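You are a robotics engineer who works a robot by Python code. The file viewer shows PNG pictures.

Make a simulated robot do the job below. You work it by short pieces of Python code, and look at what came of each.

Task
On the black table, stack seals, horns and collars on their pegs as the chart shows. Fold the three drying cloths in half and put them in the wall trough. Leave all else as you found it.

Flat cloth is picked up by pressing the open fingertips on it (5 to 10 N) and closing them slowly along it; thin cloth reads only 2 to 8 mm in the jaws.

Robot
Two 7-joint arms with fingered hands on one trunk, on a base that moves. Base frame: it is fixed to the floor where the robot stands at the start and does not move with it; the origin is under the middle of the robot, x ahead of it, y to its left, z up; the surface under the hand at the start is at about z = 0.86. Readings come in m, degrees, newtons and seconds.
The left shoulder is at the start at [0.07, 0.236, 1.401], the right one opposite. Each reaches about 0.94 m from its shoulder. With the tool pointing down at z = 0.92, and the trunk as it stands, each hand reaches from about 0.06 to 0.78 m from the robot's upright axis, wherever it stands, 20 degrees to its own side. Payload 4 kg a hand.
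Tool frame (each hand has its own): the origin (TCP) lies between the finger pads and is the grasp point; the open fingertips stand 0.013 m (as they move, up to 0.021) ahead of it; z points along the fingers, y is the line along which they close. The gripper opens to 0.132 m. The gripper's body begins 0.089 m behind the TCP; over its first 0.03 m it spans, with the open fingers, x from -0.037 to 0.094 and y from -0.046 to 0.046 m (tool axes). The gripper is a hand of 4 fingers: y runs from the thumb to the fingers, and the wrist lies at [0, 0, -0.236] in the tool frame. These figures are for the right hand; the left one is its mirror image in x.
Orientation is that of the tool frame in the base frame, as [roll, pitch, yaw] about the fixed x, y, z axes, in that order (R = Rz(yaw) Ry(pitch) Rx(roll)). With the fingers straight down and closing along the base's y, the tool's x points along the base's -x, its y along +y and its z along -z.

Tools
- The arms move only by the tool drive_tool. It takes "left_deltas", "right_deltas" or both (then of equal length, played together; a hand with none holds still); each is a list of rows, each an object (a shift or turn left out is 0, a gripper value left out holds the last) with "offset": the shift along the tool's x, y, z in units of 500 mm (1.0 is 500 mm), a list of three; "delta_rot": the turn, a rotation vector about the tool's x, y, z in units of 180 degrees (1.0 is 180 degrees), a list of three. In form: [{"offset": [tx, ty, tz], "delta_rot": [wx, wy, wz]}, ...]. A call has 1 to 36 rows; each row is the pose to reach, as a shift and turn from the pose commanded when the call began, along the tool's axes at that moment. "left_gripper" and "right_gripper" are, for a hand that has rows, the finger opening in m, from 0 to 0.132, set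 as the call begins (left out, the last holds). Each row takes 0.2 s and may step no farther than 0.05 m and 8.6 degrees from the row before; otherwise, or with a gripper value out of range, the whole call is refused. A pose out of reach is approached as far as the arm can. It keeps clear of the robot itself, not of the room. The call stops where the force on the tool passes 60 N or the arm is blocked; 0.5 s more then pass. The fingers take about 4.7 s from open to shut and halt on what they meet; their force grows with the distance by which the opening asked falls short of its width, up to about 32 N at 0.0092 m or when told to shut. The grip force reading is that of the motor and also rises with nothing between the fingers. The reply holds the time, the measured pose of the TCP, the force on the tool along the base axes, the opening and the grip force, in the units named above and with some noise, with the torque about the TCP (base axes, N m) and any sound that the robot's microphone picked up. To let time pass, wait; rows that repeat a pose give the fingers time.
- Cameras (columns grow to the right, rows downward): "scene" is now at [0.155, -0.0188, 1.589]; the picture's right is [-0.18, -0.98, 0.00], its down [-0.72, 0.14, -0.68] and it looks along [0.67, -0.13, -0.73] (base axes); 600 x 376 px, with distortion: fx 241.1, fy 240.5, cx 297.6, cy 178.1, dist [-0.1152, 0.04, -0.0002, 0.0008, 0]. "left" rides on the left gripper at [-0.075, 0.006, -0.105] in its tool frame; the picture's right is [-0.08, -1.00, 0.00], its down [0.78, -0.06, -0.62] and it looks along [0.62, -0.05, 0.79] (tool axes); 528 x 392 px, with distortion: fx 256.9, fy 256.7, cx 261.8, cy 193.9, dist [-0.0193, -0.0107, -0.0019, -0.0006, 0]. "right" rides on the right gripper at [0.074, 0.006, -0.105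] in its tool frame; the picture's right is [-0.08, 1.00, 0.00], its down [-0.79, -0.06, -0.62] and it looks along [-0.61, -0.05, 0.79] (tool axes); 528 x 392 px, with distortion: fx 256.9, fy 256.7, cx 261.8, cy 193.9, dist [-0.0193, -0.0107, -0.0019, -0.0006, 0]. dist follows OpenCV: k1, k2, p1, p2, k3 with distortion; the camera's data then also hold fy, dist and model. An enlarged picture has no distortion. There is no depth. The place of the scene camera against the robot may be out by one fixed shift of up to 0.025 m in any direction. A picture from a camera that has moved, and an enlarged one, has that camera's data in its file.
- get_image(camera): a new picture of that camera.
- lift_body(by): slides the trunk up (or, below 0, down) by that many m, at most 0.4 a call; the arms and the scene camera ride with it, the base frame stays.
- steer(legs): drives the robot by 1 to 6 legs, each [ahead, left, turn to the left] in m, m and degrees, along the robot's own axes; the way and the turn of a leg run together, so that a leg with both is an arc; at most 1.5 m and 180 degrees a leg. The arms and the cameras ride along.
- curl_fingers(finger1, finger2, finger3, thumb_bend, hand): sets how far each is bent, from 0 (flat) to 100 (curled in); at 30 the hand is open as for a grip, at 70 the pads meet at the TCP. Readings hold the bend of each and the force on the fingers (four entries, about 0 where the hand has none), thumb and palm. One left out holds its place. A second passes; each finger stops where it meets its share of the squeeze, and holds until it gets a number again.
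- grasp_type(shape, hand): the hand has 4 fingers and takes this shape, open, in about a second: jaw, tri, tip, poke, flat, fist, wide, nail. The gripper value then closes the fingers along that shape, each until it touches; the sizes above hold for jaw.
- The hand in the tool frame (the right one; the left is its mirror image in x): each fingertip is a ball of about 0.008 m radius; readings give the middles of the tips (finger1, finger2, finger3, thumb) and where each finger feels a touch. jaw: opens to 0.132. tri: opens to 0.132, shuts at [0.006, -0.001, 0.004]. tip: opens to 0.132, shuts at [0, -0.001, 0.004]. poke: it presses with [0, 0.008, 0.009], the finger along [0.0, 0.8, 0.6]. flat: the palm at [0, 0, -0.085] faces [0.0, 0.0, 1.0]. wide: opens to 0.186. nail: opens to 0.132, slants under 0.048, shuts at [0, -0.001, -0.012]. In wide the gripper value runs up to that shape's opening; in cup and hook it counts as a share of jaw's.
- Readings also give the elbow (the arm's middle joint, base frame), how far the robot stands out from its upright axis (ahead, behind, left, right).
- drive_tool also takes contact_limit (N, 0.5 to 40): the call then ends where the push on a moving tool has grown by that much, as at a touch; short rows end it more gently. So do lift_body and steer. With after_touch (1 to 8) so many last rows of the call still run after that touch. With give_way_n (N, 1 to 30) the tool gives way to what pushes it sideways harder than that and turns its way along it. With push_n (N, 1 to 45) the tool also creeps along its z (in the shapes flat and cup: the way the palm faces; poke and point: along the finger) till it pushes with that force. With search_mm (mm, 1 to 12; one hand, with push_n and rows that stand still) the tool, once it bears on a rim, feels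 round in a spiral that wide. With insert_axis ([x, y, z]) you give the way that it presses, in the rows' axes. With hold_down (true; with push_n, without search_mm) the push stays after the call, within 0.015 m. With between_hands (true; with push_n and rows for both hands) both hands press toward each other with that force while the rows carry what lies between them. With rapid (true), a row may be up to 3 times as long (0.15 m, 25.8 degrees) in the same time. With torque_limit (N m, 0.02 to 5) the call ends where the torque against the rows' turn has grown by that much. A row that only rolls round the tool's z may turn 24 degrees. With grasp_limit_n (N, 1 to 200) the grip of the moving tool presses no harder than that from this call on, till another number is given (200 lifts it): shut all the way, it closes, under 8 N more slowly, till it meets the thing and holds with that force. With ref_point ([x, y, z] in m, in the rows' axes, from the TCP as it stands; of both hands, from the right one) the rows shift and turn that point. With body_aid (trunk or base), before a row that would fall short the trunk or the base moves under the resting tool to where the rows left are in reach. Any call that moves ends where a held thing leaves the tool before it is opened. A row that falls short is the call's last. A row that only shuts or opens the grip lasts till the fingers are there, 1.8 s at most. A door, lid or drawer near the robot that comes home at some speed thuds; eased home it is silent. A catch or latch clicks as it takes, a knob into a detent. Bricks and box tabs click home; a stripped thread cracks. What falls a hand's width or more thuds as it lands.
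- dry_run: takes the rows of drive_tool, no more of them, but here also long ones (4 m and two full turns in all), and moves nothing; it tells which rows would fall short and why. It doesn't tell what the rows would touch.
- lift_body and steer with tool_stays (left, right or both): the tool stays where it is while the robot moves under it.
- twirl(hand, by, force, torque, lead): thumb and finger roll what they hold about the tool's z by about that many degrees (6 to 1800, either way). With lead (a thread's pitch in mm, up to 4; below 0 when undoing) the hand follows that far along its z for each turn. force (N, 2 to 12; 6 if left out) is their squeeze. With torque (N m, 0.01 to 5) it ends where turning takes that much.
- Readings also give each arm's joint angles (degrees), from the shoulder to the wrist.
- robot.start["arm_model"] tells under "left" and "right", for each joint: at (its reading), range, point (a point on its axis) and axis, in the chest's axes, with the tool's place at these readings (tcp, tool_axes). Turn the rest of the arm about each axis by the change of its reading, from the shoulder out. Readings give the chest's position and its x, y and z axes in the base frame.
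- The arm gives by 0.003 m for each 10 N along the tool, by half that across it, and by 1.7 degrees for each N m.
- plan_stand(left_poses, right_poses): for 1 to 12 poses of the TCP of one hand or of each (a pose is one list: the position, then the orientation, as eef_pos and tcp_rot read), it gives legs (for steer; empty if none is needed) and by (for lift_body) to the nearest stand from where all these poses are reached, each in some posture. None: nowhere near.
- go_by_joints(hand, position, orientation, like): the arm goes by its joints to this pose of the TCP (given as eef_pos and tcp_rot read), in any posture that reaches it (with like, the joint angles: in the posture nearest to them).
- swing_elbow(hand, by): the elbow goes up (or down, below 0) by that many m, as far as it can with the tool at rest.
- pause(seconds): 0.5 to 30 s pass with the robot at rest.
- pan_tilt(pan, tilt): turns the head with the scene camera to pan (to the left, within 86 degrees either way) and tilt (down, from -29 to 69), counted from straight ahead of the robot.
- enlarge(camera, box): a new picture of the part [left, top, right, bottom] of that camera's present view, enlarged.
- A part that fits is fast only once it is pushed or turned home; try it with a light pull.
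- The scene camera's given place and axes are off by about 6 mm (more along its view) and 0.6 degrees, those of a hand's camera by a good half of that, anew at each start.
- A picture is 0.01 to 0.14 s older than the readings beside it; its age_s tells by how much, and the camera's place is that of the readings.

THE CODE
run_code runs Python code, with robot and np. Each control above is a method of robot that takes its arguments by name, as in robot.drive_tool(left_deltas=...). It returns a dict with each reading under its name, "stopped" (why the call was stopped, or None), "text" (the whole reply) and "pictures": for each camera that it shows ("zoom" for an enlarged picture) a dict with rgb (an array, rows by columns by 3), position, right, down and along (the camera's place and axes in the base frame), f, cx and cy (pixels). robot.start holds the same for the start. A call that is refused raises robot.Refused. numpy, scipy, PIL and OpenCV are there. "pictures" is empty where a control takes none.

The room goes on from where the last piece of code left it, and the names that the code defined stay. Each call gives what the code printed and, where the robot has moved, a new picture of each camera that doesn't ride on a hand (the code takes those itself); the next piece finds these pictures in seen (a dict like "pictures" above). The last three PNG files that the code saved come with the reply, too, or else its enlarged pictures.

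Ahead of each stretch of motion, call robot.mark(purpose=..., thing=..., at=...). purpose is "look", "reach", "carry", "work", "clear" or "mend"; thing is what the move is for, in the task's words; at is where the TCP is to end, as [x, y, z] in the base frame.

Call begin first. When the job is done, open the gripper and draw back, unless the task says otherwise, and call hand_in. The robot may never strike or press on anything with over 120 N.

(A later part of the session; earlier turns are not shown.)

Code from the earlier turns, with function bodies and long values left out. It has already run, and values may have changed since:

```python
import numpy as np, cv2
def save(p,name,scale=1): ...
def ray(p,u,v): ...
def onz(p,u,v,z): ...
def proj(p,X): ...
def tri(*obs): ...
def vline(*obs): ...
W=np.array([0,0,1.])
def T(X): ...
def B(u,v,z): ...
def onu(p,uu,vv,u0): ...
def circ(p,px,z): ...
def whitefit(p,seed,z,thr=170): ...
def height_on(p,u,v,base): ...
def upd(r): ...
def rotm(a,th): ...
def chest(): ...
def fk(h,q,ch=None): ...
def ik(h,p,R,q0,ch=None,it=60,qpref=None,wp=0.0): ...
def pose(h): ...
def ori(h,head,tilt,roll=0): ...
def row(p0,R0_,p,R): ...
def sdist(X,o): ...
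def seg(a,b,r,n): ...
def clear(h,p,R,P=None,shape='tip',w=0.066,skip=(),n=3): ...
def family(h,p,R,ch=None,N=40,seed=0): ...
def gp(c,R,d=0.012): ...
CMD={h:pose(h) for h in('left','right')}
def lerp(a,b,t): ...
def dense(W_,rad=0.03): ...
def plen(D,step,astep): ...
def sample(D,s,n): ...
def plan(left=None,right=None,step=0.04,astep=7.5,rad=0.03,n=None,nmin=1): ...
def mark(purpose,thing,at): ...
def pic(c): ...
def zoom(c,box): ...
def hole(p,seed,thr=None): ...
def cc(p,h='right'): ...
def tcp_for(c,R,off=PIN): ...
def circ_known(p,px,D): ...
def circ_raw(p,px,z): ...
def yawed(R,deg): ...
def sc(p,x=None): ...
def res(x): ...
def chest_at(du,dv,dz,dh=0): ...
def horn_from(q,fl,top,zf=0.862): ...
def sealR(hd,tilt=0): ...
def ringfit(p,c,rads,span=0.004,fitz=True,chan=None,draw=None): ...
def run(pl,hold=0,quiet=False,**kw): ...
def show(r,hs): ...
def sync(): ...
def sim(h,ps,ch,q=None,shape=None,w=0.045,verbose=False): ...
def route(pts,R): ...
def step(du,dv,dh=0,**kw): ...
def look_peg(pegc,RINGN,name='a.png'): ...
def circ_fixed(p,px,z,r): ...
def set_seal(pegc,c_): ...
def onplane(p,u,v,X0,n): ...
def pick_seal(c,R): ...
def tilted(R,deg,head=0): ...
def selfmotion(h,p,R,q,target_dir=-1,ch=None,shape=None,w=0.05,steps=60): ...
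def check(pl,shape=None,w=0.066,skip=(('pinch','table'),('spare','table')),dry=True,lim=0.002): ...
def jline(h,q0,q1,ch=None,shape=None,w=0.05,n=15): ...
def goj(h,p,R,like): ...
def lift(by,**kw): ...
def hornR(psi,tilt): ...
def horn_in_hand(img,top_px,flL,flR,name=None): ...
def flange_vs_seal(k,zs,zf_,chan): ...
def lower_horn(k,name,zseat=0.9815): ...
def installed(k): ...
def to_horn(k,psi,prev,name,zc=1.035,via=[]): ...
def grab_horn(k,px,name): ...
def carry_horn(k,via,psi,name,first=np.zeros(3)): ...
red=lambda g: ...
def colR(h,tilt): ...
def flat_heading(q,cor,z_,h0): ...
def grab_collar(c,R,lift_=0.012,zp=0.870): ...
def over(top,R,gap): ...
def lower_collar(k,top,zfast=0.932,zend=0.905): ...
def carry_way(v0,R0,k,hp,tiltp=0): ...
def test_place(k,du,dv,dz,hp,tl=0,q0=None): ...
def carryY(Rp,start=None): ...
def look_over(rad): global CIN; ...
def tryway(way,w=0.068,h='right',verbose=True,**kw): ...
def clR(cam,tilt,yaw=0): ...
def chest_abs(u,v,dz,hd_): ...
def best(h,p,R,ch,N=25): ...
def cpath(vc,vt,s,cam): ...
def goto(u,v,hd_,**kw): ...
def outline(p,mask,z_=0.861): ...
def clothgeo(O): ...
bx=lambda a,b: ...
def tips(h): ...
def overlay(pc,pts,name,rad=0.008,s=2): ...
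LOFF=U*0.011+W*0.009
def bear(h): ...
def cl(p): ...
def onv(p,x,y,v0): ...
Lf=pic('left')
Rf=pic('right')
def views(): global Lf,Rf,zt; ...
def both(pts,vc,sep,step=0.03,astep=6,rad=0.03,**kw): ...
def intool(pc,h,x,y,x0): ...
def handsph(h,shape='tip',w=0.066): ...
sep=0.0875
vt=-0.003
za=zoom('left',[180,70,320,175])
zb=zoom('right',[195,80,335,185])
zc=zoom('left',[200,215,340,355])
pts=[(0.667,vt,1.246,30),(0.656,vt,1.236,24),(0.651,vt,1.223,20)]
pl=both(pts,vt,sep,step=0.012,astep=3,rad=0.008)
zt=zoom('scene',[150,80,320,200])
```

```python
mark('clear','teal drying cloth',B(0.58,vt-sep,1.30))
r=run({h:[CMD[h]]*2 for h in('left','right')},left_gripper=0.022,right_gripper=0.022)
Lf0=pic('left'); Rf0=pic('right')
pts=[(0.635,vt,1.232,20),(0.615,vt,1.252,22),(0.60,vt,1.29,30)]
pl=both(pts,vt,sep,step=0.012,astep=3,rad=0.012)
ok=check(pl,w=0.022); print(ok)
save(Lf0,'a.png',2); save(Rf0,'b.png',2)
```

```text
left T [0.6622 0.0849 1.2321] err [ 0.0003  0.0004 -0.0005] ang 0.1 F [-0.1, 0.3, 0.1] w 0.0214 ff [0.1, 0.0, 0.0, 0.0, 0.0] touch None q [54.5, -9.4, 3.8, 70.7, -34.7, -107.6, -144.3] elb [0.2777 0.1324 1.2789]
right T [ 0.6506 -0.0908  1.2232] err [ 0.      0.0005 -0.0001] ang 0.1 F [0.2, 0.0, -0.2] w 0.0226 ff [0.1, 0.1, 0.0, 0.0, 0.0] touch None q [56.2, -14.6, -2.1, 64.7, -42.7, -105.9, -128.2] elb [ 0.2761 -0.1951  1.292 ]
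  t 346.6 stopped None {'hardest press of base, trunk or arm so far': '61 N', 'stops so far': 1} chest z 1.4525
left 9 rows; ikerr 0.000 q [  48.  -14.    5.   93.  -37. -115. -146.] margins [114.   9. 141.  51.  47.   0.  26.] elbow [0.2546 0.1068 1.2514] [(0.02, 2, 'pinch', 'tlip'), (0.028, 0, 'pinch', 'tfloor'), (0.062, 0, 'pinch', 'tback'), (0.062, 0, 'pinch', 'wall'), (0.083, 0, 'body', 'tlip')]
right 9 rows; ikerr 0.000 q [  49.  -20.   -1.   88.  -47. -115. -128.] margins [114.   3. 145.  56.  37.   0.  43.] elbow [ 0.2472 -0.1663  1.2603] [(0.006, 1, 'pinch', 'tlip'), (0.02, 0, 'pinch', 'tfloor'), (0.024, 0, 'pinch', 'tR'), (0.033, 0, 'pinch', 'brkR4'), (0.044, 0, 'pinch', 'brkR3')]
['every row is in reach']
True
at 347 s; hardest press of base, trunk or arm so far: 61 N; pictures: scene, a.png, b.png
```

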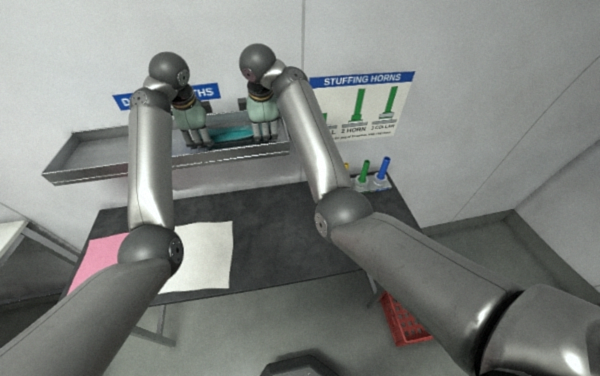

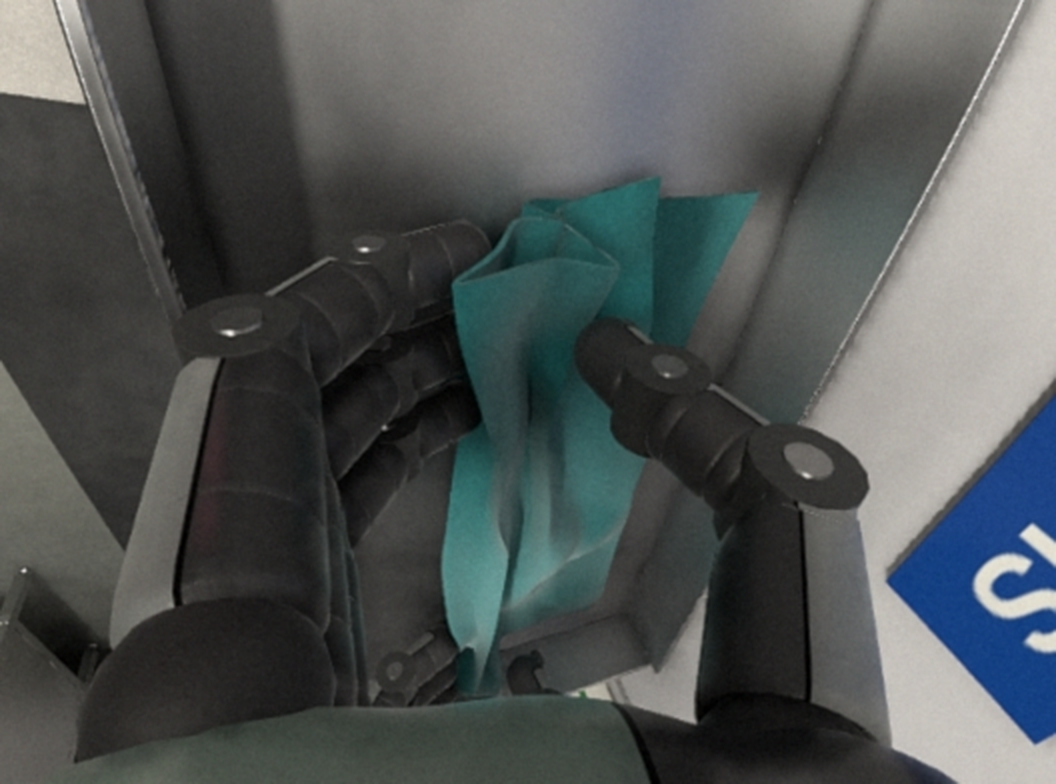

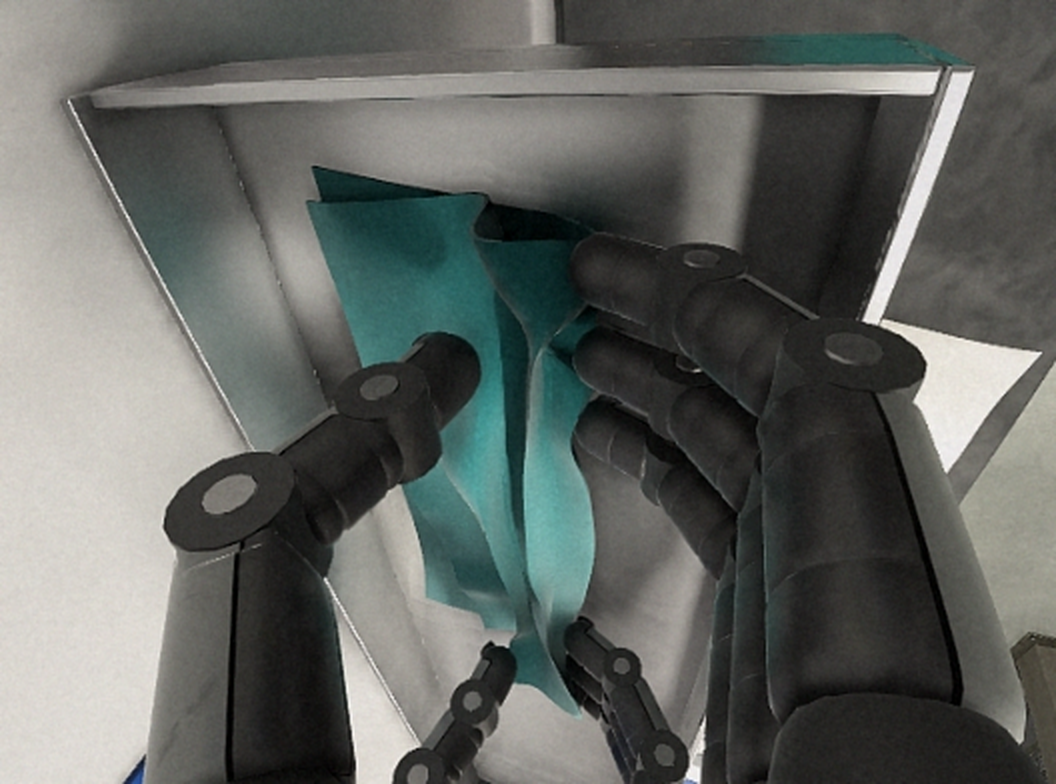

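```python
X,e=tri((cl(Lf0),455/2,283/2),(cc(Rf0),577/2,713/2)); print('left apex',T(X),e)
for v0 in (-0.09,-0.10,-0.11): print('right apex',T(onv(cc(Rf0),540/2,347/2,v0)))
for nm,(x,y) in {'R bot corner':(316,166),'R top corner':(306,202),'R foot':(484,194),'L bot corner':(427,597),'L top corner':(483,628)}.items(): print(nm,T(onz(cc(Rf0),x/2,y/2,1.19)))
for nm,(x,y) in {'L bot corner':(758,192),'L top corner':(661,177),'L bend':(523,203)}.items(): print(nm,T(onz(cl(Lf0),x/2,y/2,1.19)))
print(np.round([T(x-LOFF) for x in tips('left')],4)); print(np.round([T(x) for x in tips('right')],4))
za=zoom('left',[200,70,390,210]); save(za,'a.png',2)
zb=zoom('right',[140,70,330,210]); save(zb,'b.png',2)
zt=zoom('scene',[180,100,300,175]); save(zt,'c.png',2)
```

```text
left apex [0.6379 0.1082 1.2221] [0.0035477115123042596, 0.0035477115123042583]
right apex [ 0.6523 -0.09    1.2102]
right apex [ 0.6469 -0.1     1.2244]
right apex [ 0.6415 -0.11    1.2386]
R bot corner [ 0.7247 -0.128   1.19  ]
R top corner [ 0.7327 -0.1174  1.19  ]
R foot [ 0.6726 -0.1216  1.19  ]
L bot corner [0.7411 0.1116 1.19  ]
L top corner [0.7075 0.1278 1.19  ]
L bot corner [0.7414 0.1141 1.19  ]
L top corner [0.7032 0.1195 1.19  ]
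L bend [0.6611 0.1137 1.19  ]
[[0.6351 0.1075 1.2119]
 [0.6348 0.0853 1.2123]
 [0.6356 0.0623 1.2117]
 [0.6725 0.085  1.2265]]
[[ 0.6348 -0.1136  1.2126]
 [ 0.6339 -0.0916  1.2117]
 [ 0.6348 -0.0684  1.2112]
 [ 0.6714 -0.0908  1.2272]]
at 347 s; hardest press of base, trunk or arm so far: 61 N; pictures: a.png, b.png, c.png
```

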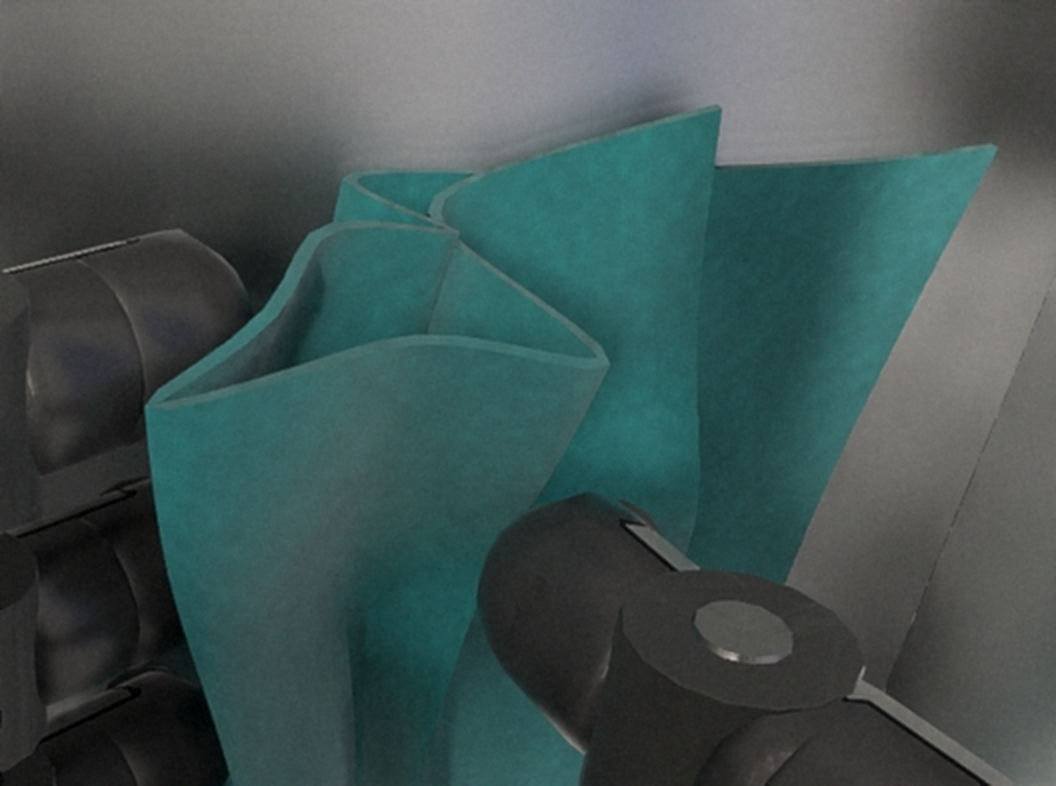

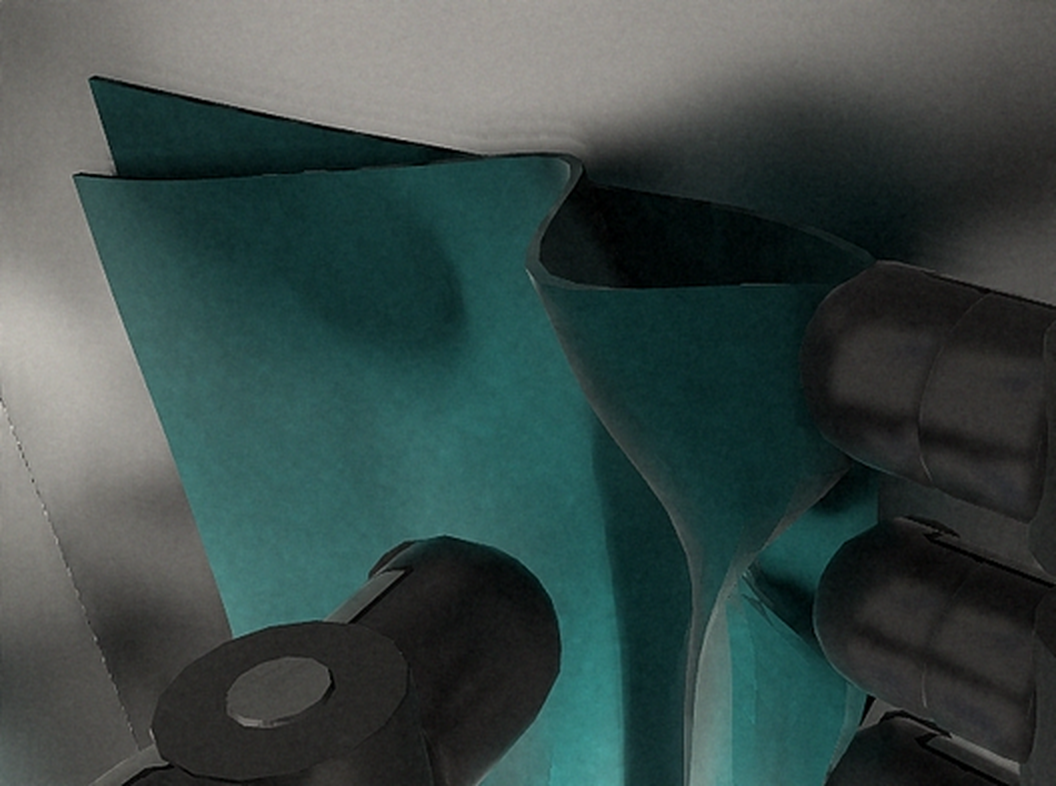

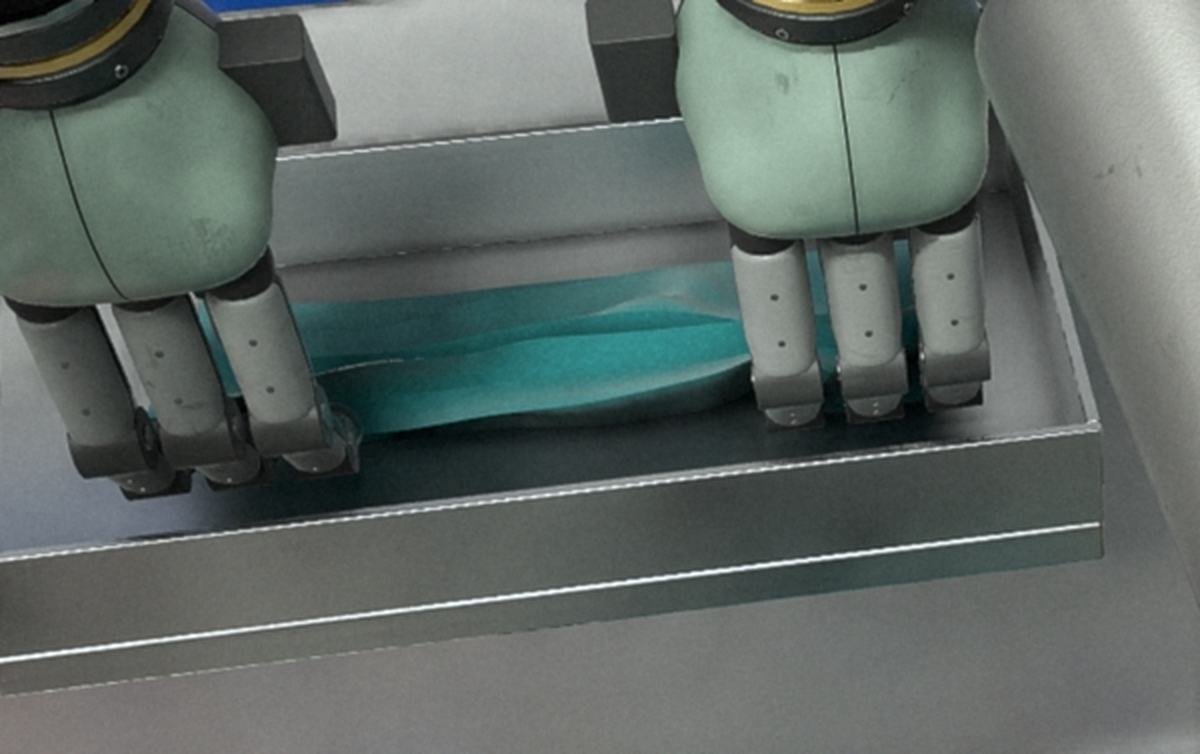

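```python
mark('mend','teal drying cloth',B(0.615,vt-sep,1.236))
pts=[(0.643,vt,1.222,17),(0.634,vt,1.226,15)]
pl=both(pts,vt,sep,step=0.007,astep=3,rad=0.005)
assert check(pl,w=0.022)
r=run(pl)
views(); zt=zoom('scene',[180,100,300,175]); save(zt,'c.png',2)
```

```text
left 3 rows; ikerr 0.000 q [  56.  -11.    6.   68.  -34. -113. -146.] margins [114.  12. 141.  66.  50.   2.  26.] elbow [0.2832 0.1253 1.2892] [(0.017, 2, 'pinch', 'tlip'), (0.025, 0, 'pinch', 'tfloor'), (0.059, 0, 'pinch', 'tback'), (0.06, 0, 'pinch', 'wall'), (0.082, 0, 'body', 'tlip')]
right 3 rows; ikerr 0.000 q [  58.  -17.    2.   62.  -42. -111. -130.] margins [112.   6. 145.  60.  42.   4.  42.] elbow [ 0.279  -0.1843  1.3012] [(0.003, 2, 'pinch', 'tlip'), (0.017, 0, 'pinch', 'tfloor'), (0.023, 0, 'pinch', 'tR'), (0.03, 0, 'pinch', 'brkR4'), (0.042, 0, 'pinch', 'brkR3')]
['every row is in reach']
left T [0.6437 0.0839 1.2355] err [-0.0013 -0.0006  0.0005] ang 0.3 F [0.0, 0.2, -0.1] w 0.0214 ff [0.0, 0.0, 0.0, 0.0, 0.0] touch None q [55.8, -11.4, 6.2, 69.7, -34.0, -113.8, -145.6] elb [0.2794 0.1214 1.2869]
right T [ 0.6335 -0.0903  1.226 ] err [-0.0005  0.0002  0.    ] ang 0.3 F [-0.4, 0.0, -0.6] w 0.0226 ff [0.0, 0.0, 0.0, 0.1, 0.1] touch None q [56.8, -17.3, 2.4, 64.1, -42.0, -111.6, -130.2] elb [ 0.2749 -0.1821  1.2977]
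  t 347.8 stopped None {'hardest press of base, trunk or arm so far': '61 N', 'stops so far': 1} chest z 1.4526
at 348 s; hardest press of base, trunk or arm so far: 61 N; pictures: scene, a.png, b.png, c.png
```

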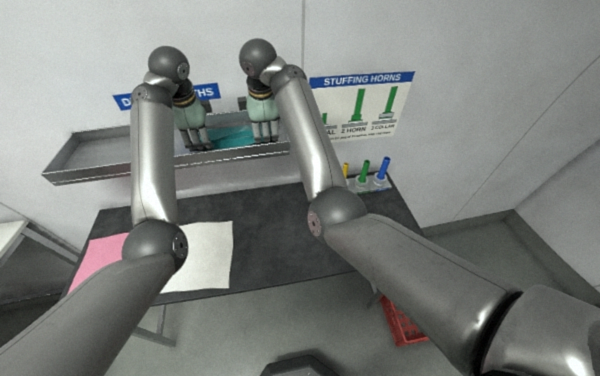

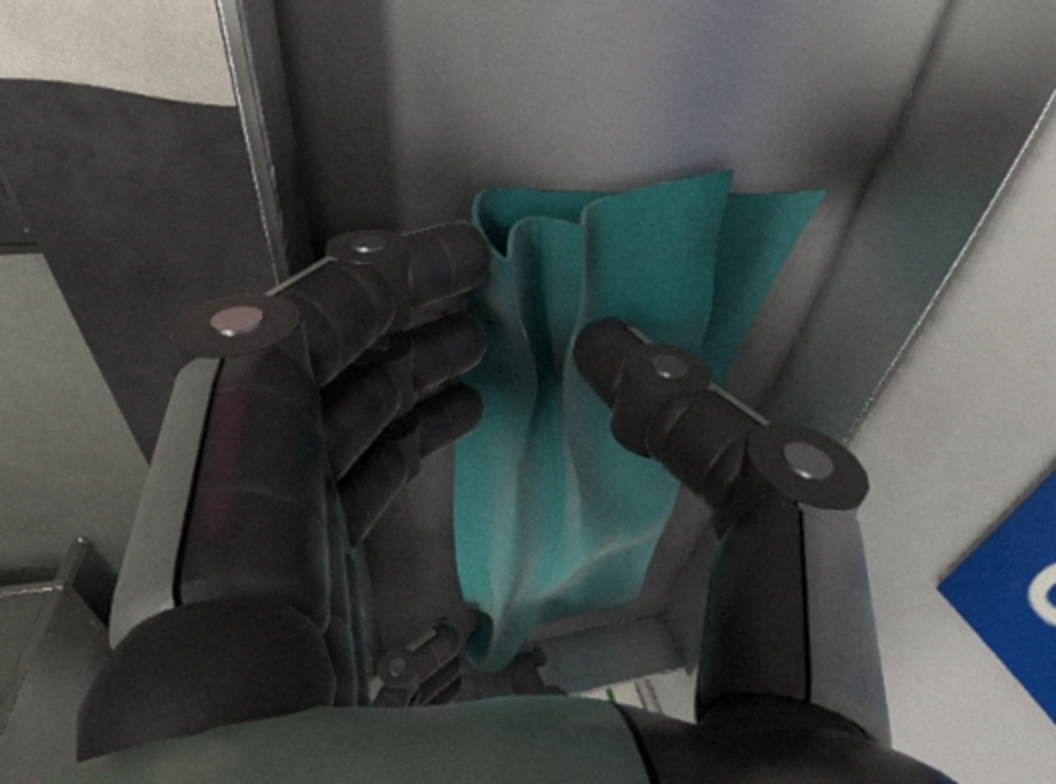

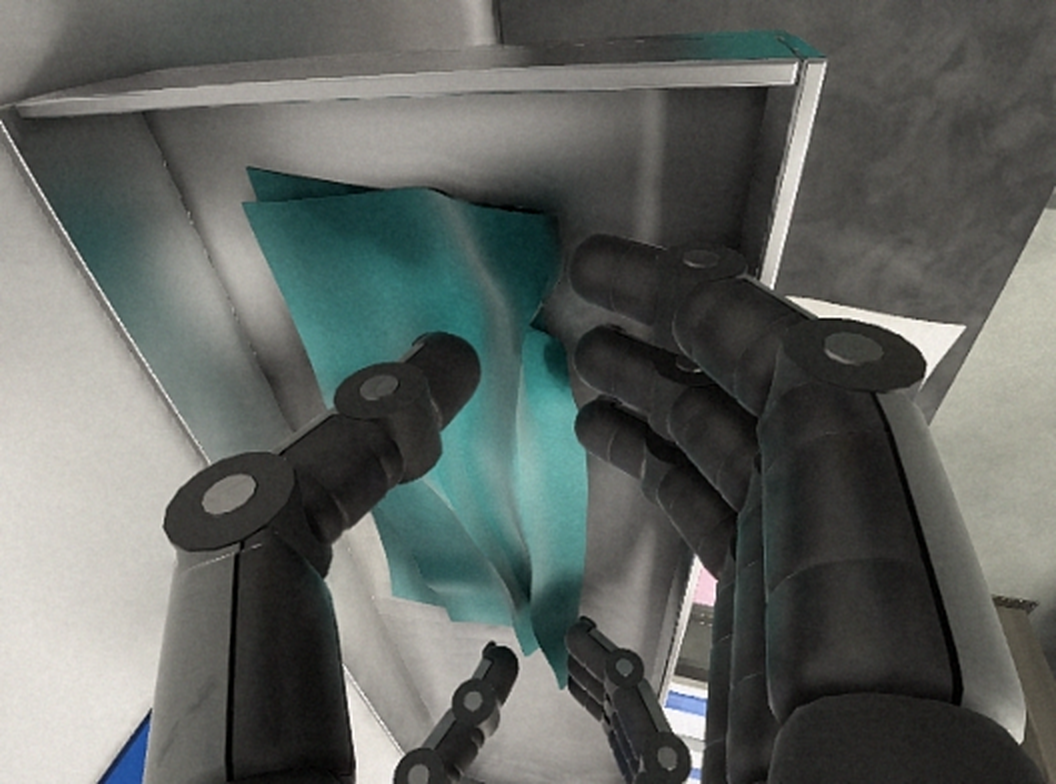

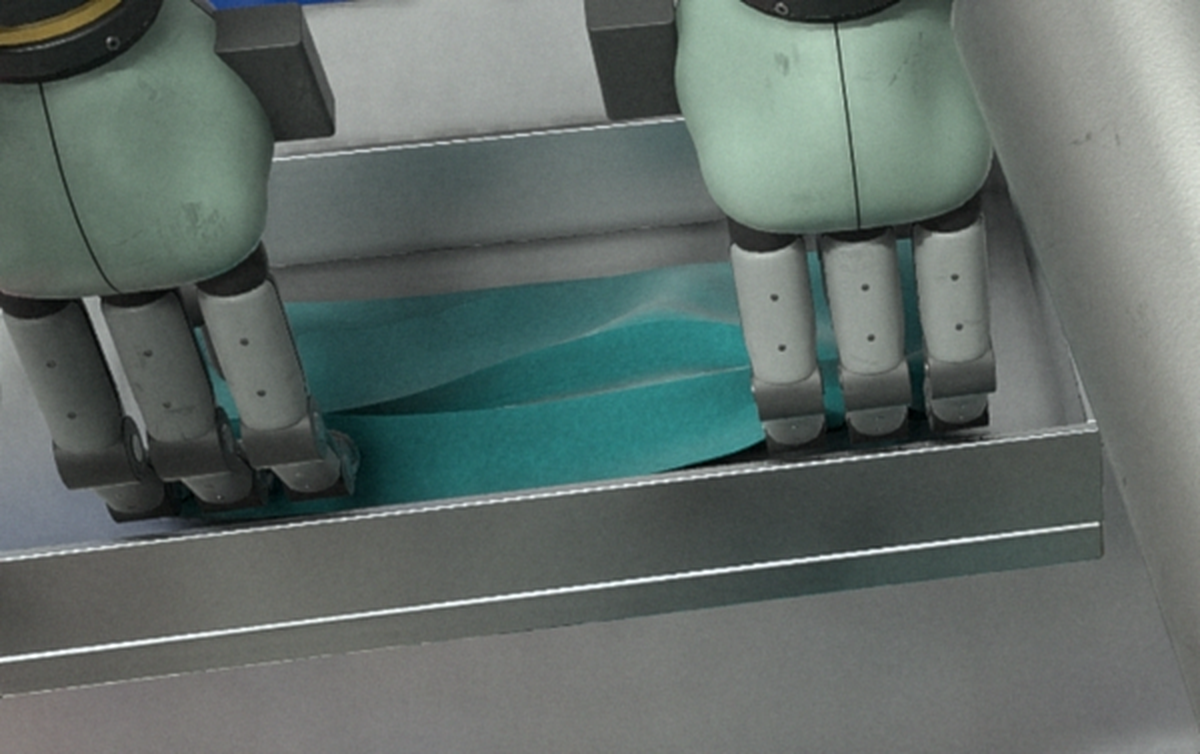

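```python
mark('clear','teal drying cloth',B(0.64,vt-sep,1.29))
pts=[(0.638,vt,1.245,20),(0.645,vt,1.285,30)]
pl=both(pts,vt,sep,step=0.02,astep=4,rad=0.01)
assert check(pl,w=0.04)
r=run(pl,left_gripper=0.04,right_gripper=0.04)
views(); zt=zoom('scene',[180,100,300,175]); save(zt,'c.png',2)
```

```text
left 6 rows; ikerr 0.000 q [  54.  -10.    3.   81.  -37. -108. -143.] margins [114.  12. 141.  63.  47.   3.  27.] elbow [0.2753 0.1286 1.2748] [(0.015, 0, 'pinch', 'tlip'), (0.034, 0, 'pinch', 'tfloor'), (0.062, 4, 'pinch', 'wall'), (0.068, 0, 'pinch', 'tback'), (0.093, 0, 'body', 'tlip')]
right 6 rows; ikerr 0.000 q [  55.  -15.   -4.   76.  -45. -107. -126.] margins [113.   6. 143.  62.  39.   5.  42.] elbow [ 0.2726 -0.192   1.2855] [(0.002, 0, 'pinch', 'tlip'), (0.024, 0, 'pinch', 'tfloor'), (0.025, 0, 'pinch', 'tR'), (0.042, 0, 'pinch', 'brkR4'), (0.061, 0, 'pinch', 'brkR3')]
['every row is in reach']
left T [0.6569 0.0851 1.294 ] err [0.0009 0.0006 0.    ] ang 0.4 F [-0.2, 0.4, 0.0] w 0.0394 ff [0.1, 0.0, 0.0, 0.0, 0.1] touch None q [53.0, -9.8, 1.8, 82.7, -32.0, -108.3, -146.9] elb [0.2719 0.1297 1.271 ]
right T [ 0.6459 -0.0908  1.285 ] err [ 0.0009 -0.0003  0.    ] ang 0.4 F [0.3, -0.3, -0.8] w 0.0403 ff [0.1, 0.1, 0.0, 0.0, 0.0] touch None q [54.7, -15.5, -3.1, 76.6, -45.5, -107.9, -126.4] elb [ 0.2703 -0.1899  1.285 ]
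  t 349.4 stopped None {'hardest press of base, trunk or arm so far': '61 N', 'stops so far': 1} chest z 1.4521
at 349 s; hardest press of base, trunk or arm so far: 61 N; pictures: scene, a.png, b.png, c.png
```

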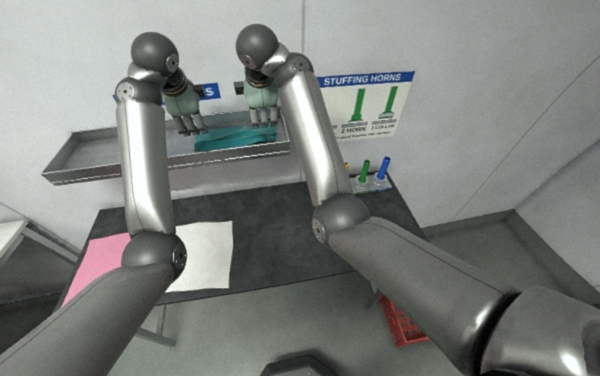

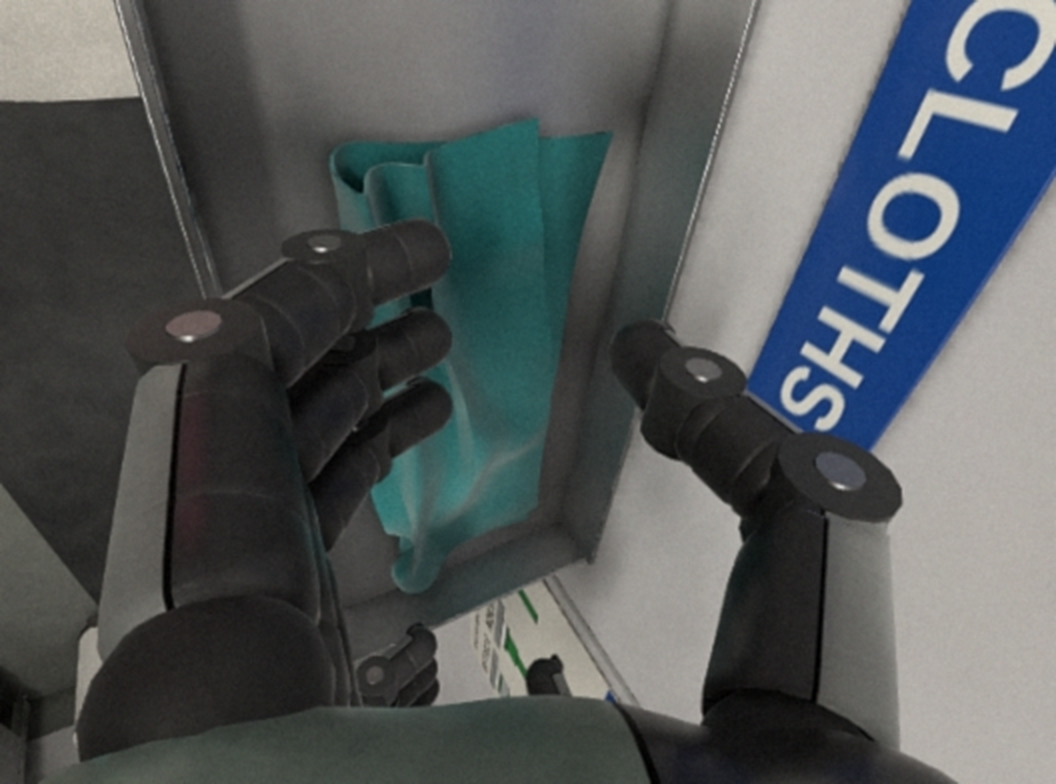

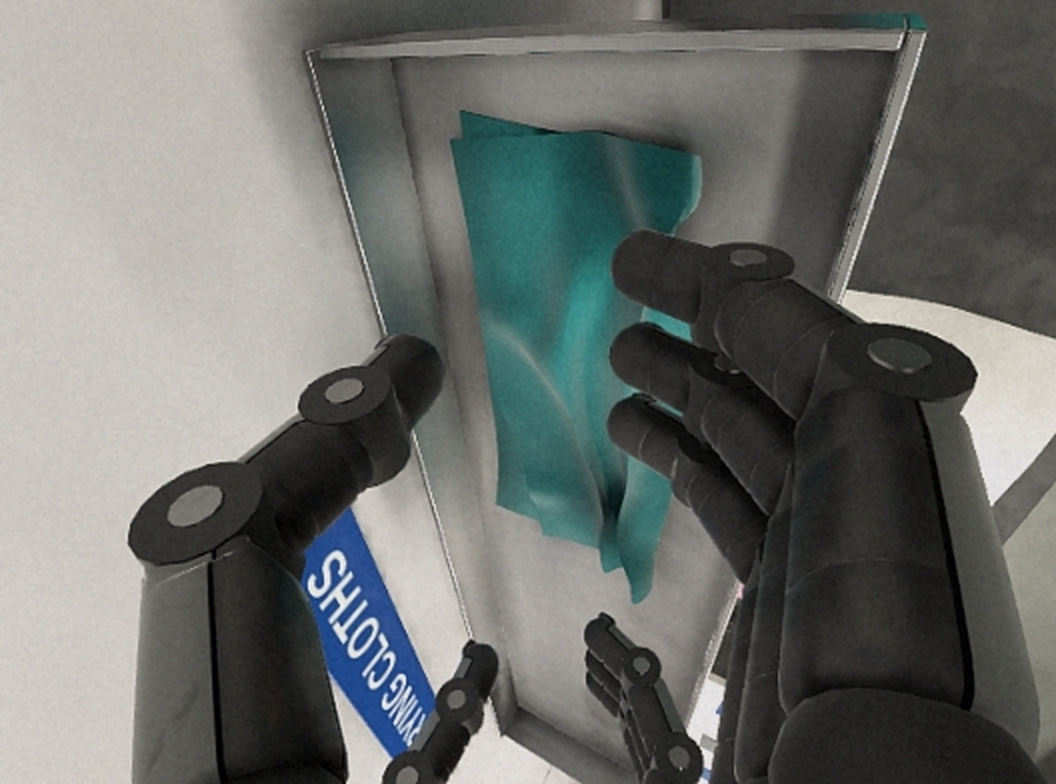

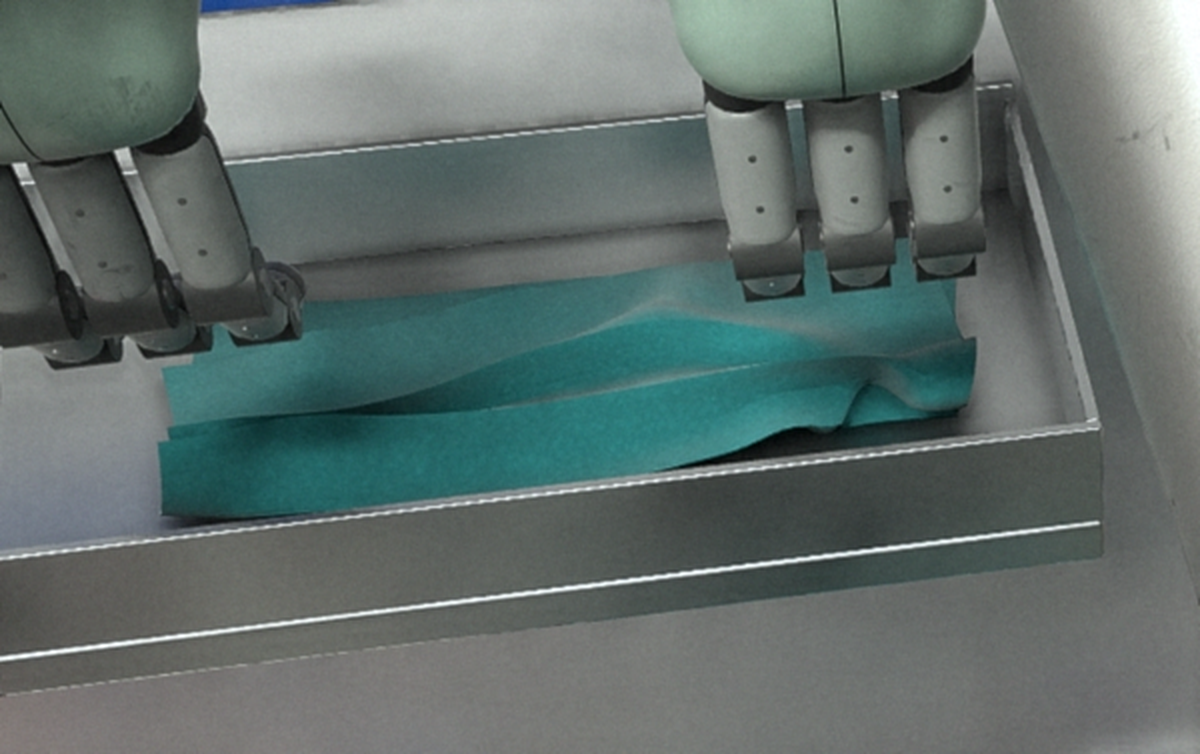

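```python
for nm,(x,y) in {'R bot corner':(462,111),'R top corner':(451,140),'R crease':(701,157),'L bot corner':(497,505),'L top corner':(543,532)}.items(): print(nm,T(onz(cc(Rf),x/2,y/2,1.19 if 'crease' not in nm else 1.198)))
for nm,(x,y) in {'L bot corner':(612,132),'L top corner':(539,117),'L crease':(332,155)}.items(): print(nm,T(onz(cl(Lf),x/2,y/2,1.19 if 'crease' not in nm else 1.198)))
X,e=tri((cl(Lf),365/2,196/2),(cc(Rf),637/2,603/2)); print('left ridge',T(X),e)
X,e=tri((cl(Lf),430/2,165/2),(cc(Rf),606/2,572/2)); print('left ridge2',T(X),e)
X,e=tri((cl(Lf),415/2,594/2),(sc(zt),975/2,340/2)); print('right ridge',T(X),e)
za=zoom('left',[150,45,330,180]); save(za,'a.png',2)
zb=zoom('right',[210,40,390,175]); save(zb,'b.png',2)
zc=zoom('right',[210,140,390,320]); save(zc,'c.png',2)
```

```text
R bot corner [ 0.7263 -0.128   1.19  ]
R top corner [ 0.7337 -0.1173  1.19  ]
R crease [ 0.6323 -0.1183  1.198 ]
L bot corner [0.7429 0.1156 1.19  ]
L top corner [0.7075 0.1246 1.19  ]
L bot corner [0.7412 0.1144 1.19  ]
L top corner [0.7045 0.1208 1.19  ]
L crease [0.6249 0.1136 1.198 ]
left ridge [0.6303 0.1071 1.2188] [0.001757987770719328, 0.0017579877707196464]
left ridge2 [0.6546 0.111  1.2066] [0.0008160643045585076, 0.0008160643045587616]
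right ridge [ 0.6333 -0.1239  1.2146] [0.00040430722203442315, 0.00040430722203444646]
at 349 s; hardest press of base, trunk or arm so far: 61 N; pictures: a.png, b.png, c.png
```

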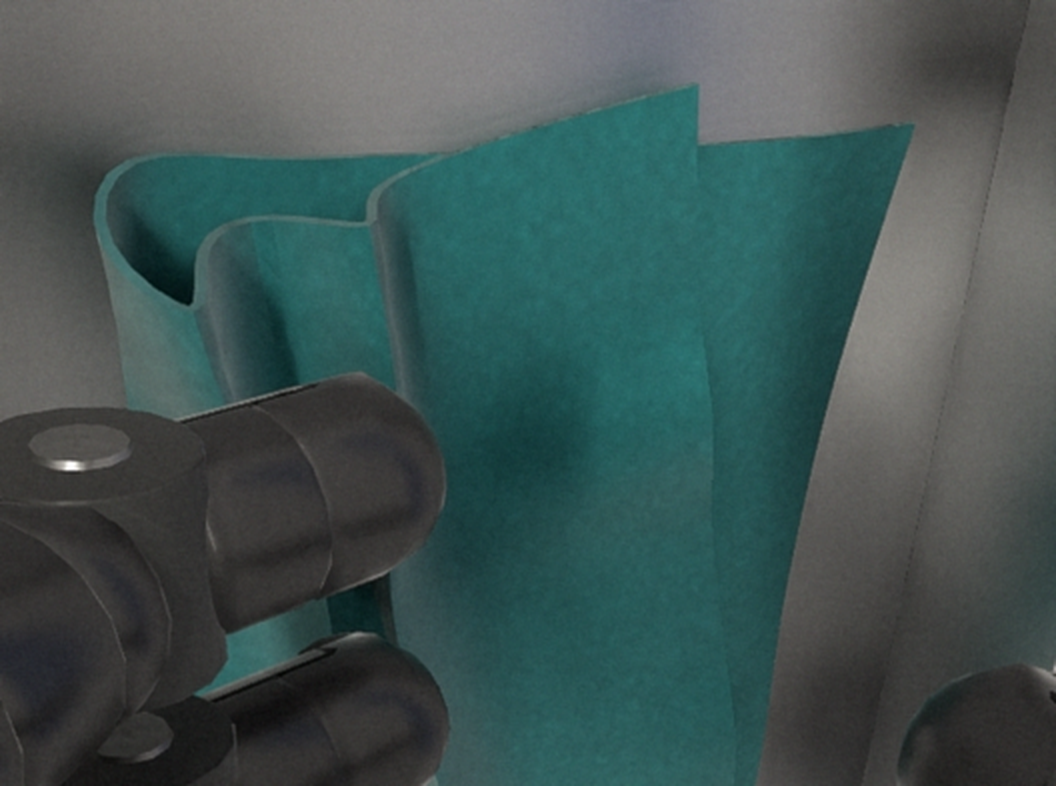

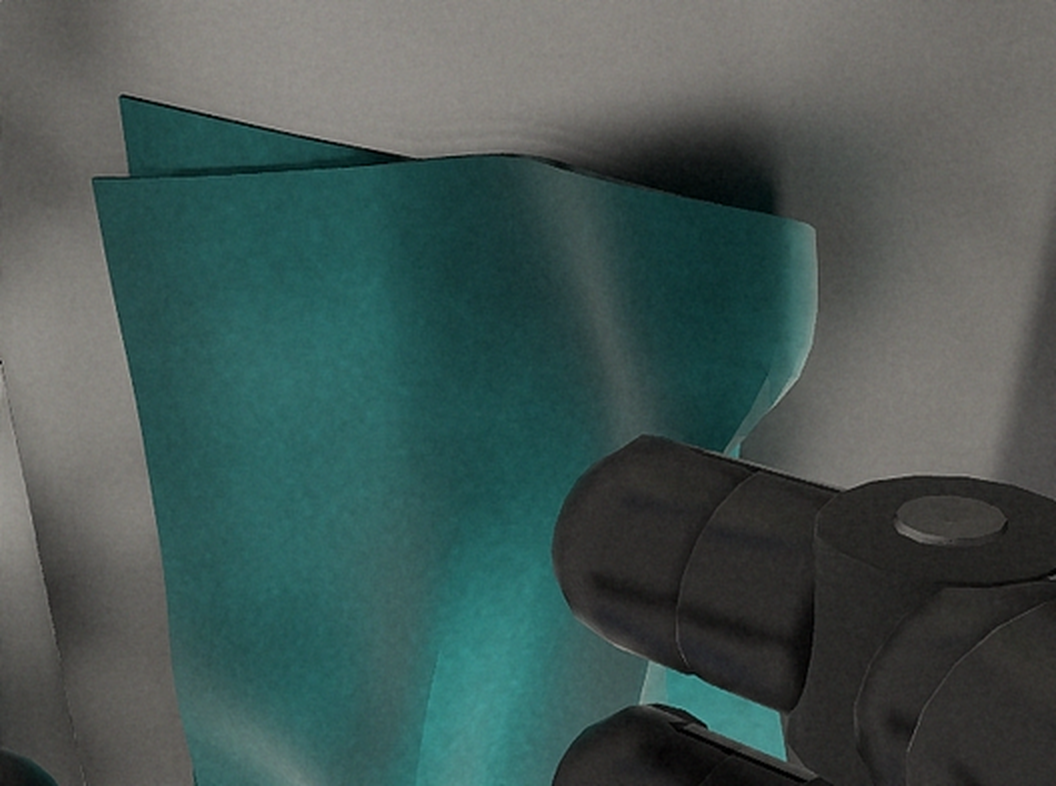

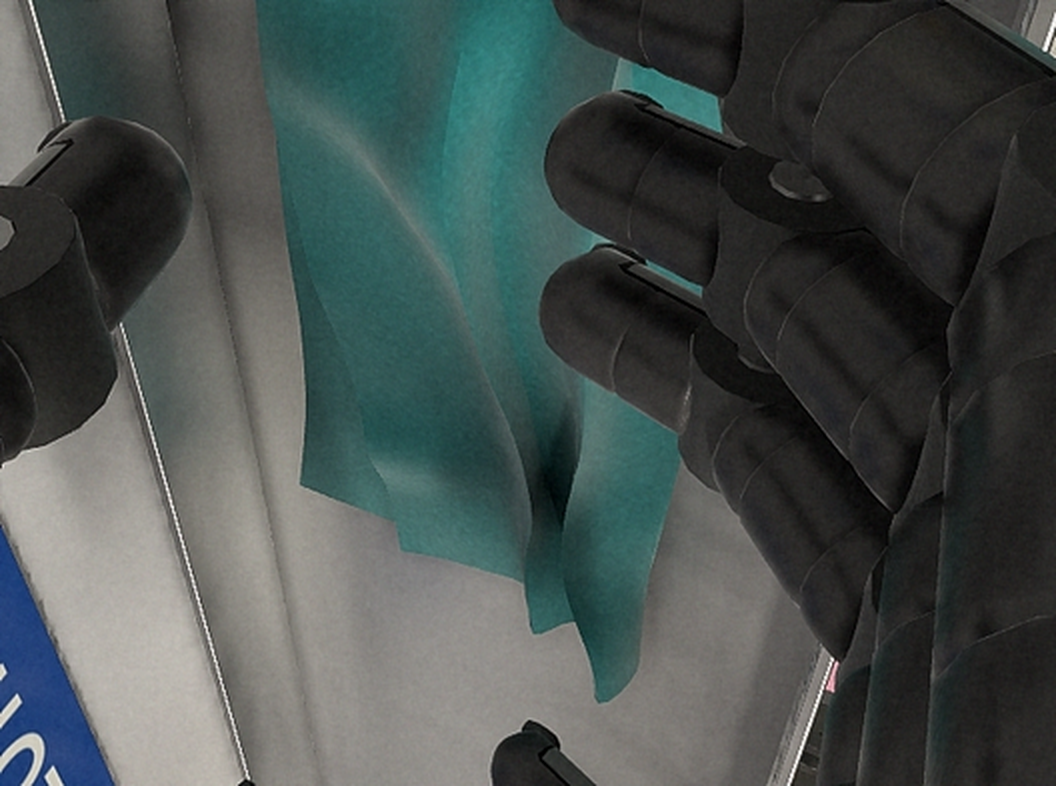

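```python
Rs=clR('out',25); TIP=np.array([0,0.013,0.004])
def tcpL(u_,v_,z_): return tcp_for(B(u_,v_,z_),Rs,TIP)+LOFF
mark('mend','teal drying cloth',tcpL(0.717,0.09,1.2))
pl=plan(left=[(tcpL(0.68,0.09,1.24),Rs),(tcpL(0.684,0.09,1.207),Rs)],step=0.02,astep=4,rad=0.01)
print(check({'left':pl['left']+[(tcpL(0.717,0.09,1.2),Rs)]},w=0.01))
r=run(pl,left_gripper=0.01)
p,R=CMD['left']
r=run({'left':[(p-W*d,R) for d in (0.003,0.006,0.009,0.012,0.015)]},contact_limit=2)
print(np.round([T(x-LOFF) for x in tips('left')],4))
views()
```

```text
left 7 rows; ikerr 0.000 q [  65.   -3.   -6.   48.  -27.  -87. -147.] margins [105.  14. 141.  46.  52.   9.  25.] elbow [0.3077 0.1651 1.3314] [(-0.012, 6, 'pinch', 'wall'), (-0.011, 6, 'pinch', 'tback'), (0.013, 6, 'pinch', 'tfloor'), (0.02, 6, 'body', 'wall'), (0.049, 6, 'cam', 'wall')]
['every row is in reach']
False
left T [0.7052 0.0896 1.2248] err [ 0.0001 -0.0004 -0.0003] ang 0.3 F [-0.3, 0.2, 0.4] w 0.0115 ff [0.0, 0.0, 0.0, 0.0, 0.0] touch None q [57.1, -4.9, -2.3, 63.5, -30.7, -96.1, -144.8] elb [0.288  0.1563 1.291 ]
  t 351.0 stopped None {'hardest press of base, trunk or arm so far': '61 N', 'stops so far': 1} chest z 1.4521
left T [0.7056 0.0894 1.2198] err [ 0.0004 -0.0002  0.01  ] ang 0.1 F [-0.3, 0.0, 0.6] w 0.0103 ff [0.1, 0.1, 0.0, 0.0, 0.0] touch None q [56.8, -4.7, -2.6, 63.3, -30.8, -95.5, -144.6] elb [0.2867 0.1572 1.289 ]
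  t 352.3 stopped stopped in row 4 (left hand): the force on the tool changed by as much as was asked; the commanded pose now lies on the row's line, as far along as the tool got {'hardest press of base, trunk or arm so far': '61 N', 'stops so far': 1} chest z 1.4521
[[0.6863 0.1121 1.2019]
 [0.6862 0.0889 1.2014]
 [0.6851 0.0664 1.2004]
 [0.7105 0.0892 1.214 ]]
at 352 s; hardest press of base, trunk or arm so far: 61 N; pictures: scene, a.png, b.png
```

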